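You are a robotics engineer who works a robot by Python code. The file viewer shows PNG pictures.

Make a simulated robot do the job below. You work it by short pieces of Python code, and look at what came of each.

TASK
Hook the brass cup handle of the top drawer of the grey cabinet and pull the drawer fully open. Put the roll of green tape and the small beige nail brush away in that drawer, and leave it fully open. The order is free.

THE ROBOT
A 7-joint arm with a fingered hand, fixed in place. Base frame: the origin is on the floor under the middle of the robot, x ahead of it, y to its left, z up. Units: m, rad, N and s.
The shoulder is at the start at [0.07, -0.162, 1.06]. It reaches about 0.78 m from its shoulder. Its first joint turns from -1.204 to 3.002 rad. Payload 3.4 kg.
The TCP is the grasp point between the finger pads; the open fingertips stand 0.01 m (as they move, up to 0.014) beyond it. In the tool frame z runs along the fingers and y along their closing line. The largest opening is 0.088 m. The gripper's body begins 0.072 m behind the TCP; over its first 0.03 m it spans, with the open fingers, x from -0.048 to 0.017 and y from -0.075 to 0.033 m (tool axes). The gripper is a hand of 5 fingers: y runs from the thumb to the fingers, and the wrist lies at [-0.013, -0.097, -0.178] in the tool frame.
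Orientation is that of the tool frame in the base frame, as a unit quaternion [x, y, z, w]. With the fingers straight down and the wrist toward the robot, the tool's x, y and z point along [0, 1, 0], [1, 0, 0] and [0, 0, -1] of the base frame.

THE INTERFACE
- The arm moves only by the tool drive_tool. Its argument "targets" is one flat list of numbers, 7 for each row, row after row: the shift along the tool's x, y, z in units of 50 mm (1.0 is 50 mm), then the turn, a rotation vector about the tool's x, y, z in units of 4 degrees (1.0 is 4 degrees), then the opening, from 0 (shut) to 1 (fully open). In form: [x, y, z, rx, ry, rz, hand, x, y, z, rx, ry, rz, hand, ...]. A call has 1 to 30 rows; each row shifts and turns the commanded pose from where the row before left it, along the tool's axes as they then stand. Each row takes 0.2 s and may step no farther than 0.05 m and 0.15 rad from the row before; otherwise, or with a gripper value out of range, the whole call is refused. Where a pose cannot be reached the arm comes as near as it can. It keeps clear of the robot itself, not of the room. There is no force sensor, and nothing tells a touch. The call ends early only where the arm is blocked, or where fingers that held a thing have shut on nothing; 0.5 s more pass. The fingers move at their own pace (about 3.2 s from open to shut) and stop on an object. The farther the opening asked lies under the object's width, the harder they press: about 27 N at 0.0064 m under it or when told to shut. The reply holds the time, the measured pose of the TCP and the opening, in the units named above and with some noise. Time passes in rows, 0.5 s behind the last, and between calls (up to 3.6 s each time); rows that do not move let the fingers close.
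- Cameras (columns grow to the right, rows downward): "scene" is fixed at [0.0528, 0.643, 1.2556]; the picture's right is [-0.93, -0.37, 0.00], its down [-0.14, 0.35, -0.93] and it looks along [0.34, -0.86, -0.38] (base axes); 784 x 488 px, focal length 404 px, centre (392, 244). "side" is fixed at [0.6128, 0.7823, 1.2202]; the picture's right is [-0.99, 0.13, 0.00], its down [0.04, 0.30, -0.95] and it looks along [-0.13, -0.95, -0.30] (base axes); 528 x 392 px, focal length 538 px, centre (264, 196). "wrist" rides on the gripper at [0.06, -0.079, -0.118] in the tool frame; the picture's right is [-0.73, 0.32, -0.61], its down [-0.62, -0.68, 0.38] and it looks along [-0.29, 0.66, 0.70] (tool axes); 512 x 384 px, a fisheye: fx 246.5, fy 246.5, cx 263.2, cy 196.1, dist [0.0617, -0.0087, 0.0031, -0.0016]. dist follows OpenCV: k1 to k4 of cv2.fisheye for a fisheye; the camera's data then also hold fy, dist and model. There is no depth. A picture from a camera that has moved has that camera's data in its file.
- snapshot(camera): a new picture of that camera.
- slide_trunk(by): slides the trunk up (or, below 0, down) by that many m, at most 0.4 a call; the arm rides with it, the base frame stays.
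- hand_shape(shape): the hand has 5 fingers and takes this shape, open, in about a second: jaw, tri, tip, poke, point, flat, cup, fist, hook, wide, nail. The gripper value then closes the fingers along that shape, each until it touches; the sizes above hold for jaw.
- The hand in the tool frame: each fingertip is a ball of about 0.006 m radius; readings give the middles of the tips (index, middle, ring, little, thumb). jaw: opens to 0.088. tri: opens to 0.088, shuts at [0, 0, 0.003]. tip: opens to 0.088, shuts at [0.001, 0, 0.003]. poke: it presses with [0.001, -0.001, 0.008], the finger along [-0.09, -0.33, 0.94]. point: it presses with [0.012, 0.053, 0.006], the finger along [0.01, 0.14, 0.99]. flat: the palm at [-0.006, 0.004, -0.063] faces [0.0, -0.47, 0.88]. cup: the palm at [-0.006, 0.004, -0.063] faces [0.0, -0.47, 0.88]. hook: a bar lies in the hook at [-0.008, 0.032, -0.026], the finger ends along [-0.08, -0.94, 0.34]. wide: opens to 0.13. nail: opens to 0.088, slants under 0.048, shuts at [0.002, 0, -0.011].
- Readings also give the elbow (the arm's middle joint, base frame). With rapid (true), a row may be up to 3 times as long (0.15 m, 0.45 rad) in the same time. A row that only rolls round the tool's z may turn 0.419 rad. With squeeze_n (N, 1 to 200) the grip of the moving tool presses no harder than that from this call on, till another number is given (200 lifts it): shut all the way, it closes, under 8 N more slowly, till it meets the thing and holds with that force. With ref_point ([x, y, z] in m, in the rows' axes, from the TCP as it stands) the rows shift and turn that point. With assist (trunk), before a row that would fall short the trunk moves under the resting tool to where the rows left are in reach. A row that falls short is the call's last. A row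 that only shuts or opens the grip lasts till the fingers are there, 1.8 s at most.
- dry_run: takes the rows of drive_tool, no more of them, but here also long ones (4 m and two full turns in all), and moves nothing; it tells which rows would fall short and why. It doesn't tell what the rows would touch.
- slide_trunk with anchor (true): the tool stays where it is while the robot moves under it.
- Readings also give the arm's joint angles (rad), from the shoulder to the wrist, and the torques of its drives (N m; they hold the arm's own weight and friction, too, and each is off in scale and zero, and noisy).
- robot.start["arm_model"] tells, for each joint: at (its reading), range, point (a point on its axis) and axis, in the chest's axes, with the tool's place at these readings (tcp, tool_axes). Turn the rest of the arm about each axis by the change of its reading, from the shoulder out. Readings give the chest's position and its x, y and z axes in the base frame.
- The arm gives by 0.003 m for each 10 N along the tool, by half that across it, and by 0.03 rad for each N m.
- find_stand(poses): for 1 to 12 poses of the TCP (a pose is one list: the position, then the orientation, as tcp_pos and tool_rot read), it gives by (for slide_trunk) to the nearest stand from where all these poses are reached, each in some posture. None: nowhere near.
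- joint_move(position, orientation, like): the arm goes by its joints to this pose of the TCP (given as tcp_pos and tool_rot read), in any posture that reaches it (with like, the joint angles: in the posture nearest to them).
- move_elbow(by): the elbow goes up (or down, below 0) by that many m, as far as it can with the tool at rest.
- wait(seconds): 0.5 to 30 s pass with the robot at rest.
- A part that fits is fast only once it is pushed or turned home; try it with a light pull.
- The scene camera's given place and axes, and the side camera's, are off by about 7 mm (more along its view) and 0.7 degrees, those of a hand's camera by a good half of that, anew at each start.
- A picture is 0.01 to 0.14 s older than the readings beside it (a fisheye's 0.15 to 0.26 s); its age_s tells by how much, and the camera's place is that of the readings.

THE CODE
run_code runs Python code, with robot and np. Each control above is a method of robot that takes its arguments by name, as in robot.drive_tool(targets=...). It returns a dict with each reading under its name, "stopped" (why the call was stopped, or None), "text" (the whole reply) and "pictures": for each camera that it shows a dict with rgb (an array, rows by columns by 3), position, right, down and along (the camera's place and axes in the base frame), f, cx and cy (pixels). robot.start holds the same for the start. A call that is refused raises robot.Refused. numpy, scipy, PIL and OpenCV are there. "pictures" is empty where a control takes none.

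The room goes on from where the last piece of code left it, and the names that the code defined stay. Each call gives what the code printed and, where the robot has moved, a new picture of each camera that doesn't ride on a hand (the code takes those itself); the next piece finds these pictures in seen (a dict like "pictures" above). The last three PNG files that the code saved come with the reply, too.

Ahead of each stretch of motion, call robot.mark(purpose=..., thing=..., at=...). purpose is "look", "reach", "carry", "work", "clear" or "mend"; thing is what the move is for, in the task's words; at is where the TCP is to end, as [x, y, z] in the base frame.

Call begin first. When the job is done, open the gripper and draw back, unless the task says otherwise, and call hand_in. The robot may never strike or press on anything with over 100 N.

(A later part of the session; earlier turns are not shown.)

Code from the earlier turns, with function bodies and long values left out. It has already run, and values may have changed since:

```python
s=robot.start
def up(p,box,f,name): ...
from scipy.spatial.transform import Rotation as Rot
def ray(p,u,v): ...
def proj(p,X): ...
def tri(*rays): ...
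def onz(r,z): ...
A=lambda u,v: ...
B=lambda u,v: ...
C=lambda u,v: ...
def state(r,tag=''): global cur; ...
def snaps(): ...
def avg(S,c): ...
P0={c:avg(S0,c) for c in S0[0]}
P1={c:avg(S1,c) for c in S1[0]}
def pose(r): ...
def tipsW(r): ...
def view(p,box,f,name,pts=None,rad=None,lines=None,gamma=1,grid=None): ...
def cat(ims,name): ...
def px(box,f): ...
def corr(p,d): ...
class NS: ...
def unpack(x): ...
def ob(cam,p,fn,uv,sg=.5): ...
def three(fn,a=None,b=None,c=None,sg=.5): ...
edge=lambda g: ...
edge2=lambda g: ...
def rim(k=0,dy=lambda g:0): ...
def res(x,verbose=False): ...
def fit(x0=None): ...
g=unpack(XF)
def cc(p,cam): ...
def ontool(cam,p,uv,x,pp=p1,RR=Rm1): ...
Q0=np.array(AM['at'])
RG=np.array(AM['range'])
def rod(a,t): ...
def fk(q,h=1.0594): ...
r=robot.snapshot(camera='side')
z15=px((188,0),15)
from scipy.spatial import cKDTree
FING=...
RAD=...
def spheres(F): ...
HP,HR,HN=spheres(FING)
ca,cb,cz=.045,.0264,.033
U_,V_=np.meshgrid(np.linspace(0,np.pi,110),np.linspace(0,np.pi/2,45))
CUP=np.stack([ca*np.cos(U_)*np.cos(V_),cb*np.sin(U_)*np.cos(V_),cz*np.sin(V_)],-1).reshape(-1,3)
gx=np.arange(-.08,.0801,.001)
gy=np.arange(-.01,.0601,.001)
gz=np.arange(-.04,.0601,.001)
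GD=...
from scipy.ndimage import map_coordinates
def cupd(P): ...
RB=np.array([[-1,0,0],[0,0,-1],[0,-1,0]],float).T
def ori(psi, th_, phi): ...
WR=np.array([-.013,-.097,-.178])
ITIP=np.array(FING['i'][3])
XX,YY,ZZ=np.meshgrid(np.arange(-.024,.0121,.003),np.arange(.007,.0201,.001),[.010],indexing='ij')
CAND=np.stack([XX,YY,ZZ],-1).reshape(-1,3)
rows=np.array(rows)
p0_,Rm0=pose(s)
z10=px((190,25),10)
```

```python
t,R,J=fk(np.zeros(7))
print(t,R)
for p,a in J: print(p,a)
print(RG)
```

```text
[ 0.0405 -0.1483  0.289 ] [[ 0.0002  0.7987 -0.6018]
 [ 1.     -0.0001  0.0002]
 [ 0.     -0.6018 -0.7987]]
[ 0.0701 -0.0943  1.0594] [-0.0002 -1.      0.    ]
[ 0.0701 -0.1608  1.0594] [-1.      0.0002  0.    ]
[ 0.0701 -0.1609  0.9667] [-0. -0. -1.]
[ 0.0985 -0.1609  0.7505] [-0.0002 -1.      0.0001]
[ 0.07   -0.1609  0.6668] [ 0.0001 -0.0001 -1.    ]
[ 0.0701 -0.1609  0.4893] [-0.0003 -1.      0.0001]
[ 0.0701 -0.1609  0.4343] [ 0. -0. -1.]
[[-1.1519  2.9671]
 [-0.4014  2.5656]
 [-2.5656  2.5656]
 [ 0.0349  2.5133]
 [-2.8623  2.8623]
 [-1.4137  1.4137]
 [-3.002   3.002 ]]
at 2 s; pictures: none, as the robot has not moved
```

```python
RT0=fk(np.zeros(7))[1];WRm=RT0.T@(fk(np.zeros(7))[2][5][0]-fk(np.zeros(7))[0]);print(WRm)
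OFF=np.array([.0008,-.003,-.001])
EU=np.array([.0284,0,-.3089]);EF=np.array([-.0284,0,-.2612])
def Ry_(q):
    c,s_=np.cos(q),np.sin(q);return np.array([[c,0,-s_],[0,1,0],[s_,0,c]])
SW=np.radians(np.arange(0,360,5.))
wrap=lambda a:(a+np.pi)%(2*np.pi)-np.pi
def ik(p,R,h,SW=SW):
    S=np.array([.0701,-.1609,h])+OFF;w=p+R@WRm;v=w-S;L=np.linalg.norm(v)
    lu,lf=np.linalg.norm(EU),np.linalg.norm(EF);c=(L*L-lu*lu-lf*lf)/(2*lu*lf)
    if abs(c)>1: return None
    q4=np.arccos(c)+np.arctan2(.0284,.3089)+np.arctan2(.0284,.2612)
    v0=EU+Ry_(q4)@EF;n=v/L;k=np.cross(v0/L,n);R0=rod(k/np.linalg.norm(k),np.arccos(v0@n/L))
    M=Rot.from_rotvec(SW[:,None]*n).as_matrix()@R0
    q2=np.arcsin(np.clip(M[:,1,2],-1,1));q1=-np.arctan2(M[:,0,2],M[:,2,2]);q3=-np.arctan2(M[:,1,0],M[:,1,1])
    Wm=np.transpose(M@Ry_(q4),(0,2,1))@(R@RT0.T)
    q6=-np.arccos(np.clip(Wm[:,2,2],-1,1));q5=-np.arctan2(Wm[:,1,2],Wm[:,0,2]);q7=-np.arctan2(Wm[:,2,1],-Wm[:,2,0])
    Q=np.concatenate([np.stack([q1,q2,q3,0*q1+q4,q5,q6,q7],1),np.stack([q1,q2,q3,0*q1+q4,wrap(q5+np.pi),-q6,wrap(q7+np.pi)],1)])
    E=np.tile(S+M@EU,(2,1));mg=np.minimum(Q-RG[:,0],RG[:,1]-Q).min(1)
    return Q,E,mg,w,S
def boxd(P,lo,hi):
    d=np.maximum(np.array(lo)-P,P-np.array(hi));return np.linalg.norm(np.maximum(d,0),axis=-1)+np.minimum(d.max(-1),0)
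def cabd(P,d):
    return np.minimum.reduce([boxd(P,[.35,-.9,0],[.951,g.yf,g.zt]),boxd(P,[.35,-.9,g.zu],[.951,g.yf+g.oh,g.zt]),boxd(P,[.352,-.5,g.z1],[.949,g.yf+d,g.zu])])
TT=np.linspace(0,1,9)
def armcl(E,w,S,d):
    a=S+(E[:,None]-S)*TT[None,:,None];b=E[:,None]+(w-E[:,None])*TT[None,:,None]
    return np.minimum((cabd(a,d)-.055).min(1),(cabd(b,d)-np.array([.055,.05,.045,.042,.042,.042,.042,.042,.045])).min(1))
def feas(p,R,h,d,jm=.02,cm=.015):
    o=ik(p,R,h)
    if o is None or o[0][0,3]<.4: return False
    Q,E,mg,w,S=o;k=mg>jm
    return k.any() and (armcl(E[k],w,S,d)>cm).any()
JAW={'i':[(0.008,0.024,-0.0695),(0.006,0.0372,-0.0323),(0.0055,0.0453,-0.0122),(0.0049,0.0494,0.0022)],
'm':[(-0.008,0.026,-0.069),(-0.008,0.0538,-0.0368),(-0.008,0.0555,-0.0115),(-0.0087,0.0498,0.0025)],
'r':[(-0.022,0.021,-0.071),(-0.023,0.038,-0.034),(-0.023,0.046,-0.013),(-0.0233,0.0498,0.0008)],
'l':[(-0.036,0.013,-0.073),(-0.036,0.032,-0.045),(-0.036,0.042,-0.028),(-0.0357,0.048,-0.0164)],
't':[(0.004,-0.026,-0.084),(0,-0.0355,-0.0446),(0,-.0452,-.0178),(-0.0005,-0.0497,0.0006)]}
CO=np.array([g.xc,g.yf,g.zh])
import time
def search(F,psis,ths,phis,depth,mincl):
    HP,HR,HN=spheres(F);it=np.array(F['i'][3]);C_=CAND.copy();C_[:,2]=depth;C_=np.r_[C_,C_+[.012,0,0]];out=[]
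    for psi in psis:
      for th_ in ths:
        for phi in phis:
            R=ori(psi,th_,phi);P=((HP-it)@R.T)[None]+C_[:,None]
            m=(np.minimum(cupd(P),P[...,1])-HR).min(1);i=m.argmax()
            if m[i]<mincl: continue
            p=CO+C_[i]-R@it;wz=(p+R@WRm)[2];best=None
            for d in np.arange(.54,.15,-.02):
                w=p+R@WRm+[0,d,0]
                if np.hypot(w[0]-.07,w[1]+.164)>.571: continue
                hs=[h for h in wz+np.arange(-.25,.26,.05) if h>.52 and feas(p+[0,d,0],R,h,d)]
                if hs: best=(d,np.mean(hs));break
            if best: out.append((psi,th_,phi,m[i]*1000,*C_[i][:2]*1000,*best))
    return np.array(out)
t0=time.time()
rh=search(FING,range(15,61,5),range(10,61,10),range(-20,61,10),.010,-.002)
for lo in np.arange(.19,.42,.02):
    k=rh[(rh[:,6]>lo)];k=k[np.argsort(-k[:,3])[:2]];print(round(lo,2),k.round(2).tolist())
print(time.time()-t0)
rj=search(JAW,range(-10,61,10),range(80,111,5),range(10,71,10),.014,0)
for lo in np.arange(.19,.56,.02):
    k=rj[(rj[:,6]>lo)];k=k[np.argsort(-k[:,3])[:3]];print(round(lo,2),k.round(2).tolist())
print(time.time()-t0)
```

```text
[-0.0126 -0.0969 -0.1779]
0.19 [[35.0, 20.0, -10.0, 0.63, -3.0, 11.0, 0.24, 1.02], [30.0, 20.0, -10.0, 0.29, -0.0, 12.0, 0.2, 0.99]]
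0.21 [[35.0, 20.0, -10.0, 0.63, -3.0, 11.0, 0.24, 1.02], [40.0, 10.0, 10.0, 0.06, -15.0, 13.0, 0.24, 1.04]]
0.23 [[35.0, 20.0, -10.0, 0.63, -3.0, 11.0, 0.24, 1.02], [40.0, 10.0, 10.0, 0.06, -15.0, 13.0, 0.24, 1.04]]
0.25 [[40.0, 10.0, 0.0, -0.09, -15.0, 12.0, 0.28, 1.05], [35.0, 10.0, -10.0, -0.16, -9.0, 11.0, 0.26, 0.98]]
0.27 [[40.0, 10.0, 0.0, -0.09, -15.0, 12.0, 0.28, 1.05], [40.0, 10.0, -10.0, -0.26, -12.0, 10.0, 0.32, 0.85]]
0.29 [[40.0, 10.0, -10.0, -0.26, -12.0, 10.0, 0.32, 0.85], [60.0, 20.0, -20.0, -1.57, -0.0, 17.0, 0.38, 0.97]]
0.31 [[40.0, 10.0, -10.0, -0.26, -12.0, 10.0, 0.32, 0.85], [60.0, 20.0, -20.0, -1.57, -0.0, 17.0, 0.38, 0.97]]
0.33 [[60.0, 20.0, -20.0, -1.57, -0.0, 17.0, 0.38, 0.97], [55.0, 20.0, -10.0, -1.77, -3.0, 19.0, 0.34, 0.92]]
0.35 [[60.0, 20.0, -20.0, -1.57, -0.0, 17.0, 0.38, 0.97], [55.0, 20.0, -20.0, -1.83, 6.0, 17.0, 0.36, 0.94]]
0.37 [[60.0, 20.0, -20.0, -1.57, -0.0, 17.0, 0.38, 0.97]]
0.39 []
0.41 []
2.054083824157715
0.19 [[10.0, 85.0, 20.0, 1.2, -6.0, 11.0, 0.26, 0.57], [20.0, 80.0, 20.0, 1.19, -12.0, 8.0, 0.3, 0.58], [10.0, 85.0, 10.0, 1.17, -12.0, 10.0, 0.22, 0.59]]
0.21 [[10.0, 85.0, 20.0, 1.2, -6.0, 11.0, 0.26, 0.57], [20.0, 80.0, 20.0, 1.19, -12.0, 8.0, 0.3, 0.58], [10.0, 85.0, 10.0, 1.17, -12.0, 10.0, 0.22, 0.59]]
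0.23 [[10.0, 85.0, 20.0, 1.2, -6.0, 11.0, 0.26, 0.57], [20.0, 80.0, 20.0, 1.19, -12.0, 8.0, 0.3, 0.58], [10.0, 90.0, 20.0, 1.16, -9.0, 12.0, 0.28, 0.58]]
0.25 [[10.0, 85.0, 20.0, 1.2, -6.0, 11.0, 0.26, 0.57], [20.0, 80.0, 20.0, 1.19, -12.0, 8.0, 0.3, 0.58], [10.0, 90.0, 20.0, 1.16, -9.0, 12.0, 0.28, 0.58]]
0.27 [[20.0, 80.0, 20.0, 1.19, -12.0, 8.0, 0.3, 0.58], [10.0, 90.0, 20.0, 1.16, -9.0, 12.0, 0.28, 0.58], [20.0, 80.0, 30.0, 1.12, -6.0, 9.0, 0.32, 0.62]]
0.29 [[20.0, 80.0, 20.0, 1.19, -12.0, 8.0, 0.3, 0.58], [20.0, 80.0, 30.0, 1.12, -6.0, 9.0, 0.32, 0.62], [10.0, 85.0, 30.0, 1.1, -0.0, 11.0, 0.3, 0.58]]
0.31 [[20.0, 80.0, 30.0, 1.12, -6.0, 9.0, 0.32, 0.62], [20.0, 85.0, 20.0, 1.1, -15.0, 9.0, 0.32, 0.57], [20.0, 80.0, 40.0, 0.76, 3.0, 10.0, 0.34, 0.6]]
0.33 [[20.0, 80.0, 40.0, 0.76, 3.0, 10.0, 0.34, 0.6], [20.0, 85.0, 40.0, 0.29, -0.0, 13.0, 0.36, 0.64], [10.0, 90.0, 40.0, 0.26, 6.0, 14.0, 0.34, 0.61]]
0.35 [[20.0, 85.0, 40.0, 0.29, -0.0, 13.0, 0.36, 0.64]]
0.37 []
0.39 []
0.41 []
0.43 []
0.45 []
0.47 []
0.49 []
0.51 []
0.53 []
0.55 []
3.0105488300323486
at 2 s; pictures: none, as the robot has not moved
```

```python
POINT={'i':[(0.008,0.024,-0.0695),(0.0105,0.0445,-0.036),(0.0118,0.051,-0.015),(0.012,0.053,0.0)],
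'm':[(-0.008,0.026,-0.069),(-0.008,0.022,-0.026),(-0.008,0,-0.02),(-0.0087,-.01,-.03)],
'r':[(-0.022,0.021,-0.071),(-0.022,0.018,-0.03),(-0.022,0,-0.025),(-0.022,-.01,-.035)],
'l':[(-0.036,0.013,-0.073),(-0.036,0.012,-0.04),(-0.036,-.005,-0.035),(-0.036,-.012,-.045)]}
for nm,F,dep,a in[('jaw',JAW,.010,(range(-10,71,5),range(70,111,5),range(10,71,5))),('point',POINT,.012,(range(-10,71,10),range(80,121,5),range(10,71,10))),('hook',FING,.008,(range(15,71,5),range(-10,71,5),range(-40,71,5)))]:
    rr=search(F,*a,dep,-.001);print(nm)
    for lo in np.arange(.25,.52,.02):
        k=rr[(rr[:,6]>lo)];k=k[np.argsort(-k[:,3])[:3]]
        if len(k):print(round(lo,2),k.round(2).tolist())
```

```text
jaw
0.25 [[35.0, 70.0, 40.0, 2.76, 3.0, 10.0, 0.36, 0.65], [20.0, 80.0, 40.0, 2.56, 6.0, 12.0, 0.34, 0.6], [25.0, 75.0, 40.0, 2.55, 6.0, 11.0, 0.34, 0.61]]
0.27 [[35.0, 70.0, 40.0, 2.76, 3.0, 10.0, 0.36, 0.65], [20.0, 80.0, 40.0, 2.56, 6.0, 12.0, 0.34, 0.6], [25.0, 75.0, 40.0, 2.55, 6.0, 11.0, 0.34, 0.61]]
0.29 [[35.0, 70.0, 40.0, 2.76, 3.0, 10.0, 0.36, 0.65], [20.0, 80.0, 40.0, 2.56, 6.0, 12.0, 0.34, 0.6], [25.0, 75.0, 40.0, 2.55, 6.0, 11.0, 0.34, 0.61]]
0.31 [[35.0, 70.0, 40.0, 2.76, 3.0, 10.0, 0.36, 0.65], [20.0, 80.0, 40.0, 2.56, 6.0, 12.0, 0.34, 0.6], [25.0, 75.0, 40.0, 2.55, 6.0, 11.0, 0.34, 0.61]]
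0.33 [[35.0, 70.0, 40.0, 2.76, 3.0, 10.0, 0.36, 0.65], [20.0, 80.0, 40.0, 2.56, 6.0, 12.0, 0.34, 0.6], [25.0, 75.0, 40.0, 2.55, 6.0, 11.0, 0.34, 0.61]]
0.35 [[35.0, 70.0, 40.0, 2.76, 3.0, 10.0, 0.36, 0.65], [35.0, 70.0, 35.0, 2.3, -6.0, 8.0, 0.36, 0.67], [30.0, 75.0, 40.0, 2.23, -0.0, 11.0, 0.36, 0.64]]
0.37 [[35.0, 70.0, 45.0, 2.0, 6.0, 11.0, 0.38, 0.73], [40.0, 70.0, 40.0, 1.97, -0.0, 11.0, 0.4, 0.7], [35.0, 75.0, 40.0, 1.85, -3.0, 12.0, 0.38, 0.66]]
0.39 [[40.0, 70.0, 40.0, 1.97, -0.0, 11.0, 0.4, 0.7], [45.0, 70.0, 35.0, 1.27, 3.0, 10.0, 0.4, 0.65], [40.0, 70.0, 45.0, 1.26, -0.0, 12.0, 0.4, 0.71]]
0.41 [[50.0, 70.0, 35.0, 0.95, -12.0, 10.0, 0.44, 0.7], [45.0, 70.0, 40.0, 0.85, -6.0, 11.0, 0.42, 0.7], [45.0, 75.0, 35.0, 0.56, -15.0, 11.0, 0.44, 0.68]]
0.43 [[50.0, 70.0, 35.0, 0.95, -12.0, 10.0, 0.44, 0.7], [45.0, 75.0, 35.0, 0.56, -15.0, 11.0, 0.44, 0.68], [55.0, 70.0, 30.0, 0.41, 3.0, 9.0, 0.44, 0.64]]
0.45 [[55.0, 70.0, 35.0, -0.09, -6.0, 11.0, 0.46, 0.65], [65.0, 70.0, 15.0, -0.13, 3.0, 7.0, 0.46, 0.61], [60.0, 70.0, 25.0, -0.17, -0.0, 9.0, 0.46, 0.64]]
0.47 [[70.0, 70.0, 10.0, -0.42, -6.0, 7.0, 0.48, 0.63], [70.0, 75.0, 10.0, -0.44, -6.0, 7.0, 0.48, 0.62], [65.0, 70.0, 20.0, -0.92, -6.0, 9.0, 0.48, 0.61]]
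point
0.25 [[-10.0, 100.0, 40.0, 5.5, -0.0, 11.0, 0.3, 0.58], [-10.0, 100.0, 30.0, 5.5, -6.0, 11.0, 0.28, 0.57], [0.0, 95.0, 30.0, 5.5, -6.0, 11.0, 0.3, 0.55]]
0.27 [[-10.0, 100.0, 40.0, 5.5, -0.0, 11.0, 0.3, 0.58], [-10.0, 100.0, 30.0, 5.5, -6.0, 11.0, 0.28, 0.57], [0.0, 95.0, 30.0, 5.5, -6.0, 11.0, 0.3, 0.55]]
0.29 [[-10.0, 100.0, 40.0, 5.5, -0.0, 11.0, 0.3, 0.58], [0.0, 95.0, 40.0, 5.5, -0.0, 11.0, 0.32, 0.59], [0.0, 95.0, 30.0, 5.5, -6.0, 11.0, 0.3, 0.55]]
0.31 [[0.0, 95.0, 40.0, 5.5, -0.0, 11.0, 0.32, 0.59], [10.0, 90.0, 40.0, 5.5, -3.0, 11.0, 0.34, 0.6], [10.0, 90.0, 30.0, 5.5, -6.0, 11.0, 0.32, 0.56]]
0.33 [[10.0, 90.0, 40.0, 5.5, -3.0, 11.0, 0.34, 0.6], [30.0, 85.0, 20.0, 5.5, -6.0, 11.0, 0.34, 0.62], [40.0, 80.0, 10.0, 5.5, -6.0, 11.0, 0.34, 0.6]]
0.35 [[40.0, 80.0, 20.0, 5.5, -6.0, 11.0, 0.38, 0.61], [30.0, 80.0, 30.0, 5.5, -6.0, 11.0, 0.36, 0.61], [50.0, 85.0, 10.0, 5.5, -6.0, 11.0, 0.4, 0.56]]
0.37 [[50.0, 85.0, 10.0, 5.5, -6.0, 11.0, 0.4, 0.56], [50.0, 80.0, 10.0, 5.5, -6.0, 11.0, 0.38, 0.6], [40.0, 80.0, 20.0, 5.5, -6.0, 11.0, 0.38, 0.61]]
0.39 [[50.0, 85.0, 10.0, 5.5, -6.0, 11.0, 0.4, 0.56], [60.0, 80.0, 10.0, 5.49, -6.0, 11.0, 0.42, 0.63], [60.0, 85.0, 10.0, 5.26, -0.0, 12.0, 0.42, 0.61]]
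0.41 [[60.0, 80.0, 10.0, 5.49, -6.0, 11.0, 0.42, 0.63], [70.0, 80.0, 10.0, 5.26, -0.0, 12.0, 0.46, 0.63], [50.0, 80.0, 20.0, 5.26, -0.0, 12.0, 0.42, 0.61]]
0.43 [[70.0, 80.0, 10.0, 5.26, -0.0, 12.0, 0.46, 0.63], [60.0, 90.0, 10.0, 5.11, -3.0, 12.0, 0.44, 0.58], [70.0, 85.0, 10.0, 5.1, -3.0, 12.0, 0.46, 0.61]]
0.45 [[70.0, 80.0, 10.0, 5.26, -0.0, 12.0, 0.46, 0.63], [70.0, 85.0, 10.0, 5.1, -3.0, 12.0, 0.46, 0.61], [60.0, 80.0, 20.0, 4.36, -0.0, 13.0, 0.46, 0.61]]
0.47 [[70.0, 80.0, 20.0, 2.53, -0.0, 15.0, 0.5, 0.61], [50.0, 80.0, 40.0, 2.25, -6.0, 15.0, 0.48, 0.6], [60.0, 80.0, 30.0, 1.86, -9.0, 15.0, 0.48, 0.64]]
0.49 [[70.0, 80.0, 20.0, 2.53, -0.0, 15.0, 0.5, 0.61], [70.0, 85.0, 20.0, 1.05, -6.0, 16.0, 0.5, 0.59], [50.0, 85.0, 40.0, -0.04, -9.0, 17.0, 0.5, 0.61]]
hook
0.25 [[35.0, 15.0, -15.0, 0.41, -0.0, 9.0, 0.26, 1.03], [40.0, 5.0, 10.0, 0.37, -12.0, 13.0, 0.26, 1.01], [40.0, 10.0, 0.0, 0.28, -12.0, 12.0, 0.26, 0.98]]
0.27 [[40.0, 15.0, -10.0, 0.24, -12.0, 11.0, 0.28, 1.03], [40.0, 10.0, -5.0, 0.22, -9.0, 11.0, 0.3, 1.0], [40.0, 10.0, -10.0, 0.07, -9.0, 10.0, 0.32, 0.88]]
0.29 [[40.0, 10.0, -5.0, 0.22, -9.0, 11.0, 0.3, 1.0], [40.0, 10.0, -10.0, 0.07, -9.0, 10.0, 0.32, 0.88], [40.0, 15.0, -15.0, 0.03, -6.0, 9.0, 0.3, 1.03]]
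0.31 [[40.0, 10.0, -10.0, 0.07, -9.0, 10.0, 0.32, 0.88], [40.0, 5.0, -5.0, -0.27, -12.0, 11.0, 0.32, 0.86], [40.0, 15.0, -20.0, -0.36, -6.0, 8.0, 0.32, 0.78]]
0.33 [[40.0, 5.0, -15.0, -0.72, -6.0, 8.0, 0.34, 0.91], [40.0, 10.0, -20.0, -0.76, -3.0, 7.0, 0.34, 0.9], [55.0, 25.0, -20.0, -0.81, 12.0, 16.0, 0.34, 0.98]]
at 2 s; pictures: none, as the robot has not moved
```

```python
it=np.array(POINT['i'][3])
def listq(p,R,h,d,show=3,jm=.02,cm=.0):
    o=ik(p,R,h)
    if o is None: print('   out of reach');return
    Q,E,mg,w,S=o;cl=armcl(E,w,S,d);k=np.where((mg>jm)&(cl>cm))[0]
    print('   wrist',w,'n',len(k),'of',(mg>jm).sum())
    for br in(k[k<len(SW)],k[k>=len(SW)]):
        if len(br):
            br=br[np.argsort(E[br,2])]
            for i in br[np.linspace(0,len(br)-1,show).astype(int)]: print('     ',Q[i].round(2),'E',E[i].round(3),'mg %.2f cl %.3f'%(mg[i],cl[i]))
for h in(.66,.6):
  for d,o_ in[(0,(10,90,30)),(.2,(15,88,35)),(.3,(25,85,40)),(.36,(35,82,40)),(.42,(48,80,38))]:
    R=ori(*o_);p=CO+[-.003,.013+d,.012]-R@it
    print(h,d,o_);listq(p,R,h,d)
```

```text
0.66 0 (10, 90, 30)
   wrist [ 0.5551 -0.1934  0.5884] n 41 of 47
      [ 0.84  0.06  0.01  1.29 -2.08 -0.64 -2.28] E [ 0.319 -0.184  0.474] mg 0.47 cl 0.104
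      [ 0.88 -0.17  0.38  1.29 -2.77 -0.45 -1.86] E [ 0.324 -0.122  0.485] mg 0.09 cl 0.104
      [ 1.85 -0.36  2.39  1.29  1.15 -1.35 -0.89] E [ 0.361 -0.073  0.719] mg 0.04 cl 0.104
      [0.84 0.06 0.01 1.29 1.06 0.64 0.86] E [ 0.319 -0.184  0.474] mg 0.47 cl 0.104
      [ 0.88  0.3  -0.36  1.29  1.48  0.91  0.74] E [ 0.317 -0.246  0.49 ] mg 0.51 cl 0.047
      [ 1.85 -0.36  2.39  1.29 -1.99  1.35  2.25] E [ 0.361 -0.073  0.719] mg 0.04 cl 0.104
0.66 0.2 (15, 88, 35)
   wrist [0.5312 0.0011 0.5993] n 26 of 26
      [ 0.84 -0.28 -0.21  1.28 -2.05 -0.81 -2.6 ] E [ 0.309 -0.074  0.481] mg 0.13 cl 0.126
      [ 0.9  -0.1  -0.49  1.28 -1.73 -1.03 -2.69] E [ 0.327 -0.121  0.489] mg 0.31 cl 0.123
      [ 1.09  0.12 -0.93  1.28 -1.33 -1.36 -2.67] E [ 0.353 -0.179  0.53 ] mg 0.05 cl 0.093
      [ 0.84 -0.28 -0.21  1.28  1.09  0.81  0.54] E [ 0.309 -0.074  0.481] mg 0.13 cl 0.126
      [ 0.9  -0.1  -0.49  1.28  1.41  1.03  0.45] E [ 0.327 -0.121  0.489] mg 0.31 cl 0.123
      [ 1.09  0.12 -0.93  1.28  1.81  1.36  0.47] E [ 0.353 -0.179  0.53 ] mg 0.05 cl 0.093
0.66 0.3 (25, 85, 40)
   wrist [0.4995 0.0835 0.6132] n 18 of 18
      [ 0.87 -0.34 -0.44  1.25 -1.78 -0.92 -2.79] E [ 0.307 -0.049  0.494] mg 0.06 cl 0.101
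      [ 0.97 -0.19 -0.71  1.25 -1.5  -1.14 -2.8 ] E [ 0.331 -0.089  0.508] mg 0.20 cl 0.091
      [ 1.11 -0.06 -0.98  1.25 -1.24 -1.36 -2.76] E [ 0.353 -0.121  0.538] mg 0.06 cl 0.076
      [ 0.87 -0.34 -0.44  1.25  1.36  0.92  0.36] E [ 0.307 -0.049  0.494] mg 0.06 cl 0.101
      [ 0.97 -0.19 -0.71  1.25  1.64  1.14  0.34] E [ 0.331 -0.089  0.508] mg 0.22 cl 0.091
      [ 1.11 -0.06 -0.98  1.25  1.9   1.36  0.38] E [ 0.353 -0.121  0.538] mg 0.06 cl 0.076
0.66 0.36 (35, 82, 40)
   wrist [0.4821 0.1262 0.62  ] n 18 of 18
      [ 0.92 -0.38 -0.57  1.19 -1.65 -0.97 -2.76] E [ 0.309 -0.035  0.507] mg 0.02 cl 0.080
      [ 1.04 -0.24 -0.83  1.19 -1.38 -1.18 -2.75] E [ 0.335 -0.07   0.526] mg 0.16 cl 0.071
      [ 1.19 -0.14 -1.1   1.19 -1.12 -1.38 -2.68] E [ 0.356 -0.096  0.558] mg 0.03 cl 0.057
      [ 0.92 -0.38 -0.57  1.19  1.49  0.97  0.38] E [ 0.309 -0.035  0.507] mg 0.02 cl 0.080
      [ 1.04 -0.24 -0.83  1.19  1.77  1.18  0.39] E [ 0.335 -0.07   0.526] mg 0.16 cl 0.071
      [ 1.19 -0.14 -1.1   1.19  2.03  1.38  0.46] E [ 0.356 -0.096  0.558] mg 0.03 cl 0.057
0.66 0.42 (48, 80, 38)
   wrist [0.4666 0.1564 0.6221] n 18 of 18
      [ 0.99 -0.36 -0.76  1.15 -1.45 -1.01 -2.64] E [ 0.319 -0.036  0.522] mg 0.04 cl 0.057
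      [ 1.14 -0.25 -1.02  1.15 -1.19 -1.21 -2.59] E [ 0.343 -0.064  0.549] mg 0.15 cl 0.050
      [ 1.3  -0.18 -1.29  1.15 -0.94 -1.39 -2.49] E [ 0.361 -0.081  0.586] mg 0.03 cl 0.040
      [ 0.99 -0.36 -0.76  1.15  1.69  1.01  0.5 ] E [ 0.319 -0.036  0.522] mg 0.04 cl 0.057
      [ 1.14 -0.25 -1.02  1.15  1.95  1.21  0.55] E [ 0.343 -0.064  0.549] mg 0.15 cl 0.050
      [ 1.3  -0.18 -1.29  1.15  2.2   1.39  0.66] E [ 0.361 -0.081  0.586] mg 0.03 cl 0.040
0.6 0 (10, 90, 30)
   wrist [ 0.5551 -0.1934  0.5884] n 40 of 52
      [ 0.95  0.07  0.01  1.33 -1.9  -0.57 -2.5 ] E [ 0.337 -0.185  0.442] mg 0.47 cl 0.103
      [ 0.99 -0.17  0.37  1.33 -2.59 -0.35 -2.09] E [ 0.342 -0.121  0.454] mg 0.23 cl 0.104
      [ 2.01 -0.33  2.48  1.33  1.04 -1.31 -0.95] E [ 0.35  -0.079  0.706] mg 0.07 cl 0.104
      [0.95 0.07 0.01 1.33 1.24 0.57 0.64] E [ 0.337 -0.185  0.442] mg 0.47 cl 0.103
      [ 0.99  0.31 -0.36  1.33  1.62  0.86  0.58] E [ 0.334 -0.249  0.458] mg 0.55 cl 0.040
      [ 2.01 -0.33  2.48  1.33 -2.1   1.31  2.19] E [ 0.35  -0.079  0.706] mg 0.07 cl 0.104
0.6 0.2 (15, 88, 35)
   wrist [0.5312 0.0011 0.5993] n 26 of 26
      [ 0.95 -0.29 -0.19  1.3  -1.91 -0.77 -2.78] E [ 0.327 -0.071  0.451] mg 0.11 cl 0.126
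      [ 1.04 -0.06 -0.54  1.3  -1.54 -1.05 -2.84] E [ 0.348 -0.13   0.464] mg 0.17 cl 0.126
      [ 1.24  0.15 -0.98  1.3  -1.17 -1.38 -2.76] E [ 0.368 -0.186  0.513] mg 0.03 cl 0.101
      [ 0.95 -0.29 -0.19  1.3   1.23  0.77  0.36] E [ 0.327 -0.071  0.451] mg 0.11 cl 0.126
      [ 1.04 -0.06 -0.54  1.3   1.6   1.05  0.3 ] E [ 0.348 -0.13   0.464] mg 0.34 cl 0.126
      [ 1.24  0.15 -0.98  1.3   1.97  1.38  0.38] E [ 0.368 -0.186  0.513] mg 0.03 cl 0.101
0.6 0.3 (25, 85, 40)
   wrist [0.4995 0.0835 0.6132] n 20 of 20
      [ 0.99 -0.36 -0.41  1.26 -1.66 -0.91 -2.95] E [ 0.323 -0.043  0.465] mg 0.04 cl 0.104
      [ 1.09 -0.2  -0.67  1.26 -1.39 -1.13 -2.93] E [ 0.347 -0.084  0.481] mg 0.07 cl 0.098
      [ 1.27 -0.05 -1.02  1.26 -1.08 -1.39 -2.84] E [ 0.369 -0.125  0.522] mg 0.03 cl 0.081
      [ 0.99 -0.36 -0.41  1.26  1.48  0.91  0.2 ] E [ 0.323 -0.043  0.465] mg 0.04 cl 0.104
      [ 1.09 -0.2  -0.67  1.26  1.75  1.13  0.21] E [ 0.347 -0.084  0.481] mg 0.20 cl 0.098
      [ 1.27 -0.05 -1.02  1.26  2.06  1.39  0.3 ] E [ 0.369 -0.125  0.522] mg 0.03 cl 0.081
0.6 0.36 (35, 82, 40)
   wrist [0.4821 0.1262 0.62  ] n 16 of 16
      [ 1.07 -0.37 -0.59  1.2  -1.46 -1.02 -2.9 ] E [ 0.33  -0.039  0.483] mg 0.04 cl 0.083
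      [ 1.16 -0.26 -0.79  1.2  -1.27 -1.17 -2.87] E [ 0.348 -0.065  0.5  ] mg 0.14 cl 0.077
      [ 1.3  -0.15 -1.06  1.2  -1.02 -1.37 -2.77] E [ 0.366 -0.093  0.533] mg 0.05 cl 0.066
      [ 1.07 -0.37 -0.59  1.2   1.68  1.02  0.24] E [ 0.33  -0.039  0.483] mg 0.04 cl 0.083
      [ 1.16 -0.26 -0.79  1.2   1.87  1.17  0.28] E [ 0.348 -0.065  0.5  ] mg 0.14 cl 0.077
      [ 1.3  -0.15 -1.06  1.2   2.12  1.37  0.37] E [ 0.366 -0.093  0.533] mg 0.05 cl 0.066
0.6 0.42 (48, 80, 38)
   wrist [0.4666 0.1564 0.6221] n 16 of 16
      [ 1.15 -0.35 -0.77  1.15 -1.27 -1.05 -2.76] E [ 0.337 -0.038  0.502] mg 0.05 cl 0.059
      [ 1.26 -0.27 -0.97  1.15 -1.08 -1.2  -2.69] E [ 0.353 -0.059  0.524] mg 0.13 cl 0.055
      [ 1.42 -0.19 -1.24  1.15 -0.83 -1.36 -2.57] E [ 0.367 -0.079  0.562] mg 0.05 cl 0.046
      [ 1.15 -0.35 -0.77  1.15  1.88  1.05  0.38] E [ 0.337 -0.038  0.502] mg 0.05 cl 0.059
      [ 1.26 -0.27 -0.97  1.15  2.06  1.2   0.45] E [ 0.353 -0.059  0.524] mg 0.13 cl 0.055
      [ 1.42 -0.19 -1.24  1.15  2.31  1.36  0.57] E [ 0.367 -0.079  0.562] mg 0.05 cl 0.046
at 2 s; pictures: none, as the robot has not moved
```

```python
robot.mark(purpose='reach',thing='brass cup handle of the top drawer',at=[0.645,-0.275,0.75])
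r=robot.hand_shape(shape='point'); state(r,'point');R2=r
S2=[snaps() for i in range(3)];P2={c:avg(S2,c) for c in S2[0]}
view(cc(P2['side'],'side'),(188,0,288,80),13,'a.png',tipsW(R2),.006,gamma=.55)
view(cc(P2['scene'],'scene'),(270,50,365,143),11,'b.png',tipsW(R2),.006,gamma=.55)
view(cc(P2['wrist'],'wrist'),(195,130,400,345),5,'c.png',tipsW(R2),.006,gamma=.6)
```

```text
time_s: 3.2
tcp_pos: [0.5382, -0.1045, 1.1533]
tool_rot: [0.707, 0.707, -0.001, -0.001]
width: 0.0
shape: point
fingertips: [[0.0119, 0.0539, -0.0005], [-0.0081, -0.0065, -0.0429], [-0.0213, -0.0076, -0.0501], [-0.0316, -0.0095, -0.0502], [0.0149, 0.028, -0.0239]]
joint angles: [2.36, 0.546, -1.822, 1.468, -1.429, 1.41, -2.244]
joint torques: [7.47, -2.32, 3.96, -2.36, -0.52, -0.42, 0.07]
elbow: [0.2698, -0.2992, 1.255]
trunk travel left (down, up): [-0.546, 0.394]
chest position: [0.0009, -0.0006, 1.0594]
chest axes: [[1.0, 0.0, -0.0008], [0.0, 1.0, 0.0014], [0.0008, -0.0014, 1.0]]
at 3 s; pictures: scene, side, a.png, b.png, c.png
```

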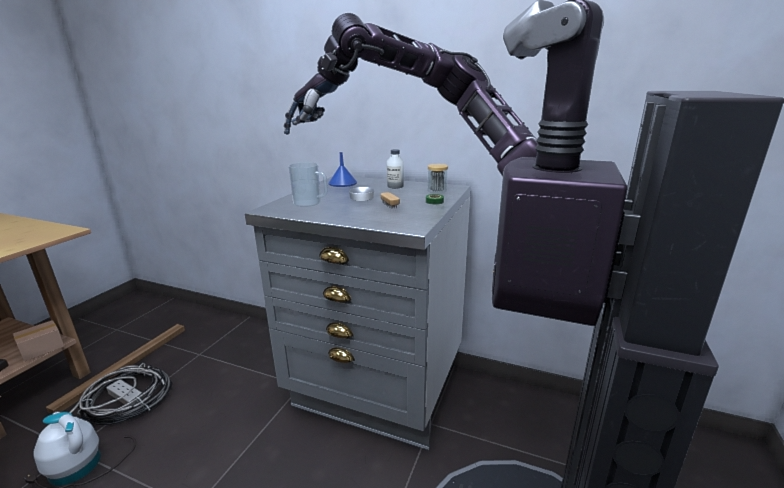

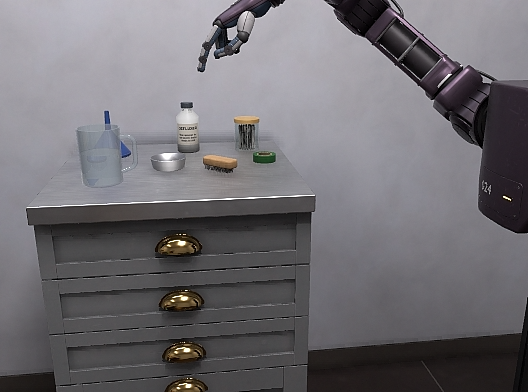

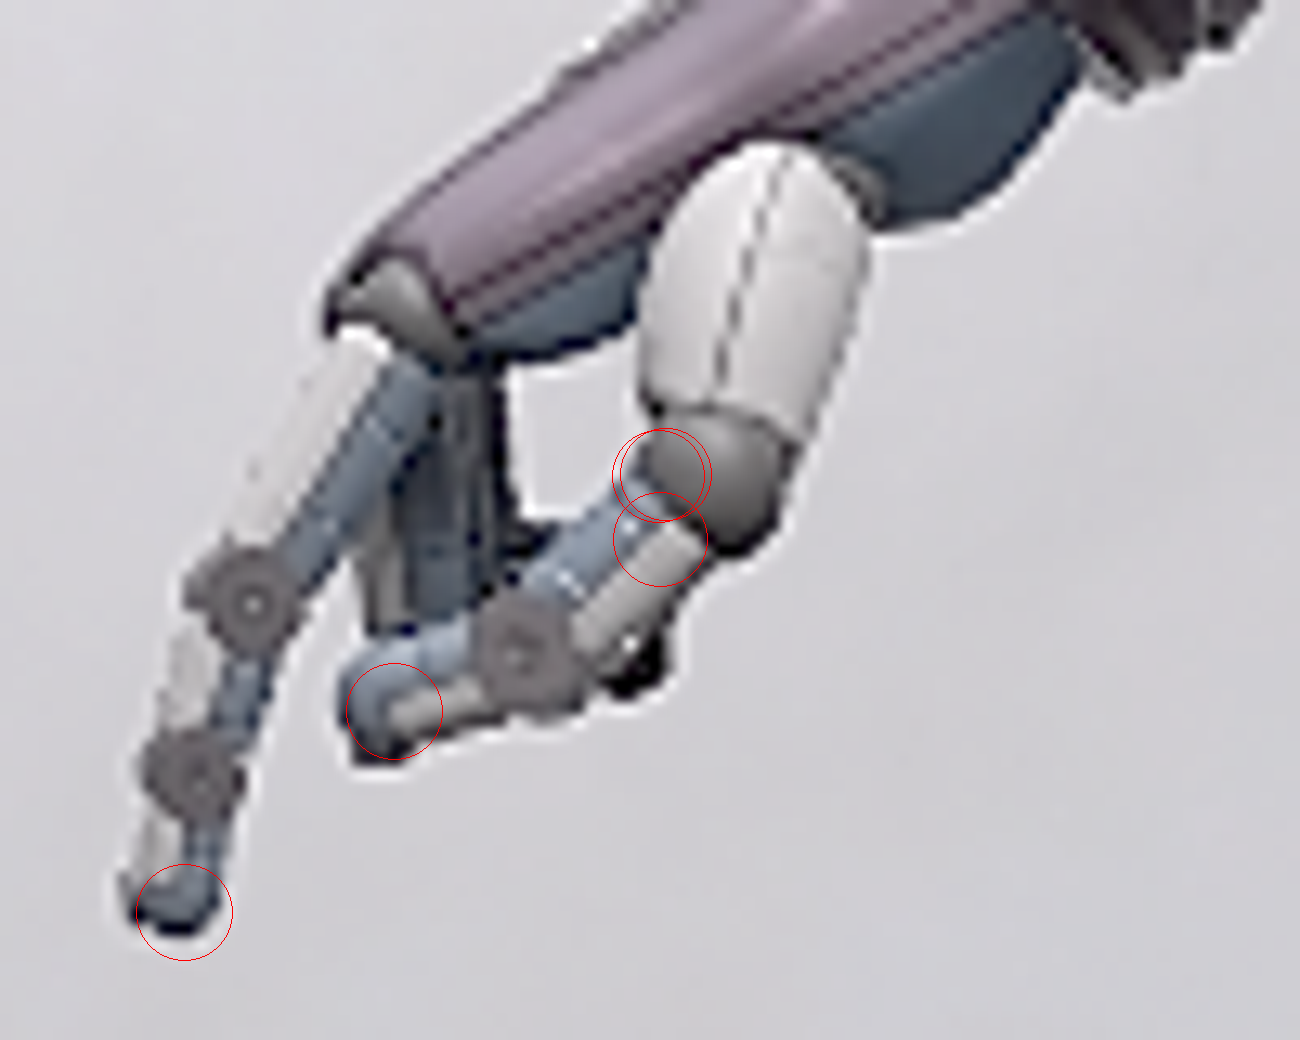

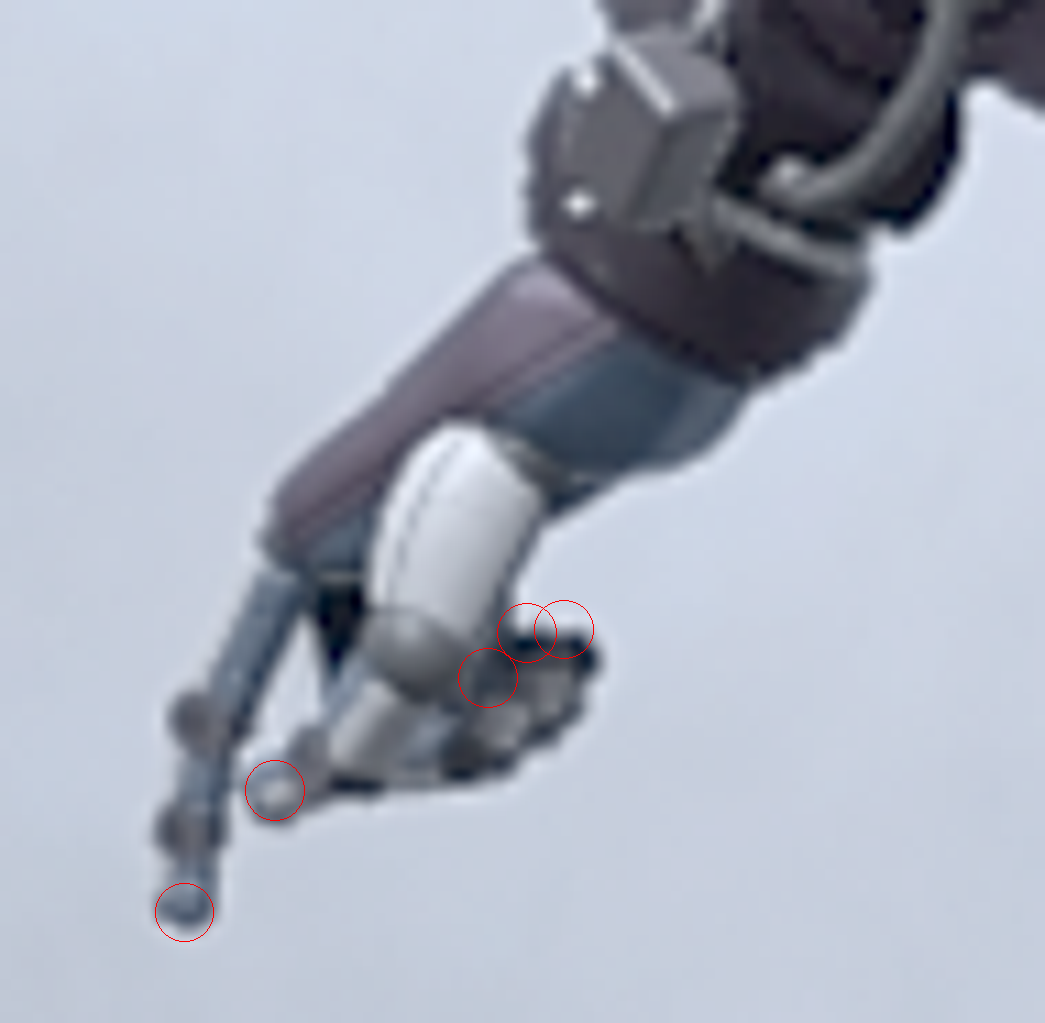

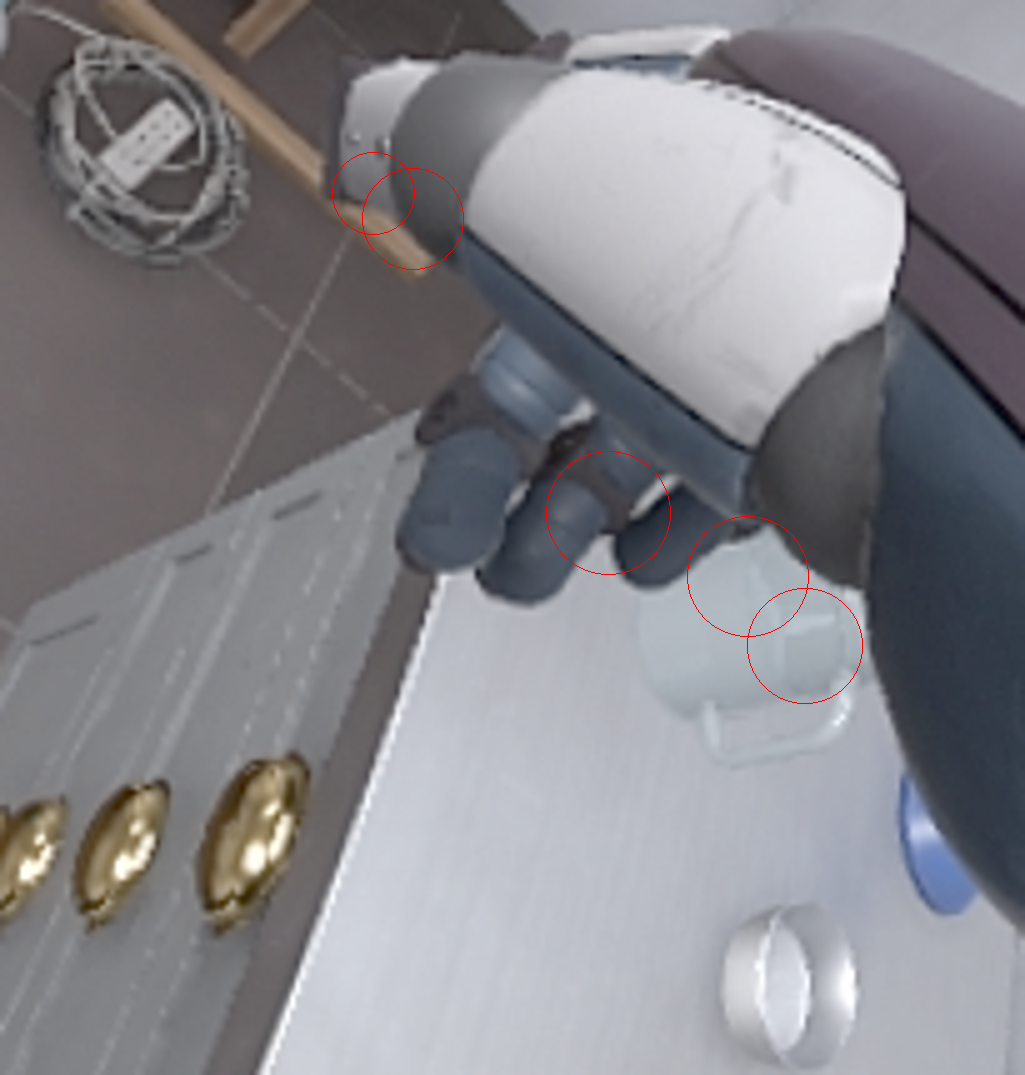

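```python
z13=px((188,0),13);p2_,Rm2=pose(R2)
for n,uv,x in[('iPIP',(253,603),.0105),('iDIP',(195,778),.0115),('itip',(175,900),.012),('tIP',(520,652),.018),('tMCP',(718,480),.016)]:
    print(n,ontool('side',P2['side'],z13(*uv),x,p2_,Rm2))
POINT={'i':[(0.008,0.024,-0.0695),(0.0105,0.0445,-0.036),(0.0118,0.0515,-0.015),(0.012,0.0535,0.0)],
'm':[(-0.008,0.026,-0.069),(-0.008,0.026,-0.026),(-0.008,0,-0.026),(-0.008,-.0065,-.043)],
'r':[(-0.022,0.021,-0.071),(-0.022,0.021,-0.032),(-0.022,0,-0.034),(-0.0213,-.0076,-.05)],
'l':[(-0.036,0.013,-0.073),(-0.034,0.014,-0.04),(-0.033,-.003,-0.038),(-0.0316,-.0095,-.05)],
't':[(0.006,-0.022,-0.084),(.016,-.012,-.051),(.018,.012,-.031),(.0149,.028,-.0239)]}
it=np.array(POINT['i'][3]);HP,HR,HN=spheres(POINT)
def clr(o_,tip):
    P=(HP-it)@ori(*o_).T+tip;c=np.minimum(cupd(P),P[:,1])-HR
    return {k:round(1000*float(c[HN==k].min()),1) for k in'imt'}
for o_ in[(5,98,20),(10,95,25),(10,90,30),(20,92,28),(30,88,28),(40,86,25),(50,84,22),(60,82,20),(70,82,18)]:
    R=ori(*o_);p=CO+[-.003,.016,.012]-R@it
    dm=max([d for d in np.arange(0,.55,.01) if feas(p+[0,d,0],R,.66,d)])
    print(o_,'finger',(R@[.01,.14,.99]).round(2),'range',round(dm,2),[clr(o_,[-.002,y,.013]) for y in(.008,.012,.016)])
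Rh=ori(10,95,25);tip0=CO+[-.002,.062,-.016]
pA=tip0-Rh@it+[0,0,.4]
listq(pA,Rh,1.0594,0)
Q,E,mg,w,S=ik(pA,Rh,1.0594);like=np.array([.85,0,0,1.3,1.1,.65,.8]);qA=Q[np.argmin(((Q-like)**2).sum(1))];print(qA)
for t in np.linspace(0,1,11):
    p,R,J=fk(Q0+(qA-Q0)*t);print(round(t,1),'tcp',p,'elbow',J[3][0],'wrist',J[5][0])
print(robot.find_stand(poses=[list(pA+[0,d,-.4])+list(Rot.from_matrix(Rh).as_quat()) for d in(-.05,0,.1,.2)])['text'])
```

```text
iPIP [ 0.0105  0.0443 -0.0364]
iDIP [ 0.0115  0.052  -0.0162]
itip [ 0.012  0.055 -0.002]
tIP [ 0.018   0.013  -0.0308]
tMCP [ 0.016  -0.0113 -0.0503]
(5, 98, 20) finger [0.33 0.03 0.94] range 0.25 [{'i': 1.7, 'm': 15.2, 't': 4.8}, {'i': 4.8, 'm': 16.5, 't': 6.5}, {'i': 1.2, 'm': 18.5, 't': 9.1}]
(10, 95, 25) finger [0.42 0.02 0.91] range 0.3 [{'i': 1.8, 'm': 15.1, 't': 3.0}, {'i': 4.8, 'm': 16.7, 't': 5.2}, {'i': 1.2, 'm': 18.8, 't': 8.1}]
(10, 90, 30) finger [ 0.5  -0.05  0.86] range 0.3 [{'i': 2.5, 'm': 14.4, 't': 1.8}, {'i': 4.8, 'm': 16.4, 't': 4.9}, {'i': 1.2, 'm': 18.9, 't': 8.4}]
(20, 92, 28) finger [0.47 0.06 0.88] range 0.35 [{'i': 1.2, 'm': 14.6, 't': 0.9}, {'i': 4.8, 'm': 16.5, 't': 3.1}, {'i': 1.2, 'm': 18.8, 't': 6.1}]
(30, 88, 28) finger [0.48 0.08 0.87] range 0.38 [{'i': 1.0, 'm': 13.7, 't': -1.0}, {'i': 4.8, 'm': 15.8, 't': 1.2}, {'i': 1.2, 'm': 18.4, 't': 4.3}]
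(40, 86, 25) finger [0.44 0.1  0.89] range 0.4 [{'i': 0.6, 'm': 12.8, 't': -1.7}, {'i': 4.6, 'm': 15.1, 't': -0.3}, {'i': 1.2, 'm': 17.8, 't': 2.3}]
(50, 84, 22) finger [0.41 0.12 0.9 ] range 0.43 [{'i': 0.4, 'm': 11.7, 't': -1.8}, {'i': 4.4, 'm': 14.2, 't': -1.7}, {'i': 1.2, 'm': 17.0, 't': 0.3}]
(60, 82, 20) finger [0.4  0.14 0.91] range 0.46 [{'i': -0.3, 'm': 10.3, 't': -1.9}, {'i': 3.7, 'm': 12.7, 't': -2.5}, {'i': 1.2, 'm': 15.6, 't': -1.8}]
(70, 82, 18) finger [0.36 0.18 0.92] range 0.49 [{'i': -2.9, 'm': 9.0, 't': -0.8}, {'i': 1.1, 'm': 11.2, 't': -1.4}, {'i': 1.2, 'm': 13.8, 't': -2.1}]
   wrist [ 0.5682 -0.158   0.9439] n 40 of 40
      [ 0.82 -0.01 -0.    1.15 -2.44 -0.79 -1.95] E [ 0.316 -0.16   0.869] mg 0.39 cl 0.103
      [ 0.86  0.2  -0.38  1.15 -1.96 -0.99 -2.14] E [ 0.32  -0.215  0.88 ] mg 0.42 cl 0.050
      [ 1.06  0.43 -0.98  1.15 -1.44 -1.34 -2.19] E [ 0.332 -0.273  0.931] mg 0.07 cl 0.023
      [ 0.82 -0.01 -0.    1.15  0.7   0.79  1.2 ] E [ 0.316 -0.16   0.869] mg 0.39 cl 0.103
      [ 0.86 -0.23  0.38  1.15  0.09  0.69  1.54] E [ 0.319 -0.105  0.881] mg 0.18 cl 0.129
      [ 1.06  0.43 -0.98  1.15  1.7   1.34  0.95] E [ 0.332 -0.273  0.931] mg 0.07 cl 0.023
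[ 0.8282  0.0744 -0.1529  1.1474  0.9099  0.8617  1.1   ]
0.0 tcp [ 0.5376 -0.1015  1.1544] elbow [ 0.271  -0.2978  1.2521] wrist [ 0.4406 -0.114   1.3323]
0.1 tcp [ 0.5094 -0.0078  1.1377] elbow [ 0.3005 -0.2839  1.2268] wrist [ 0.4559 -0.0912  1.3148]
0.2 tcp [0.4737 0.0656 1.1493] elbow [ 0.326  -0.2703  1.1964] wrist [ 0.4708 -0.0749  1.2958]
0.3 tcp [0.4446 0.1109 1.1835] elbow [ 0.3467 -0.2572  1.1616] wrist [ 0.4863 -0.0656  1.2747]
0.4 tcp [0.4326 0.126  1.2284] elbow [ 0.3619 -0.2447  1.1233] wrist [ 0.5031 -0.0631  1.2502]
0.5 tcp [0.4422 0.1128 1.2707] elbow [ 0.371  -0.2327  1.0822] wrist [ 0.5211 -0.0673  1.2205]
0.6 tcp [0.4716 0.0756 1.2985] elbow [ 0.3737 -0.2212  1.0394] wrist [ 0.5394 -0.0774  1.1838]
0.7 tcp [0.5154 0.0188 1.3031] elbow [ 0.3697 -0.2103  0.9959] wrist [ 0.5563 -0.0926  1.1385]
0.8 tcp [ 0.5661 -0.0536  1.2778] elbow [ 0.3588 -0.1997  0.9526] wrist [ 0.5688 -0.1115  1.0833]
0.9 tcp [ 0.6141 -0.1368  1.2172] elbow [ 0.3409 -0.1896  0.9108] wrist [ 0.5737 -0.1329  1.0184]
1.0 tcp [ 0.6474 -0.2234  1.1184] elbow [ 0.3163 -0.1796  0.8716] wrist [ 0.5673 -0.1552  0.9449]
by: -0.5
at 3 s; pictures: scene, side
```

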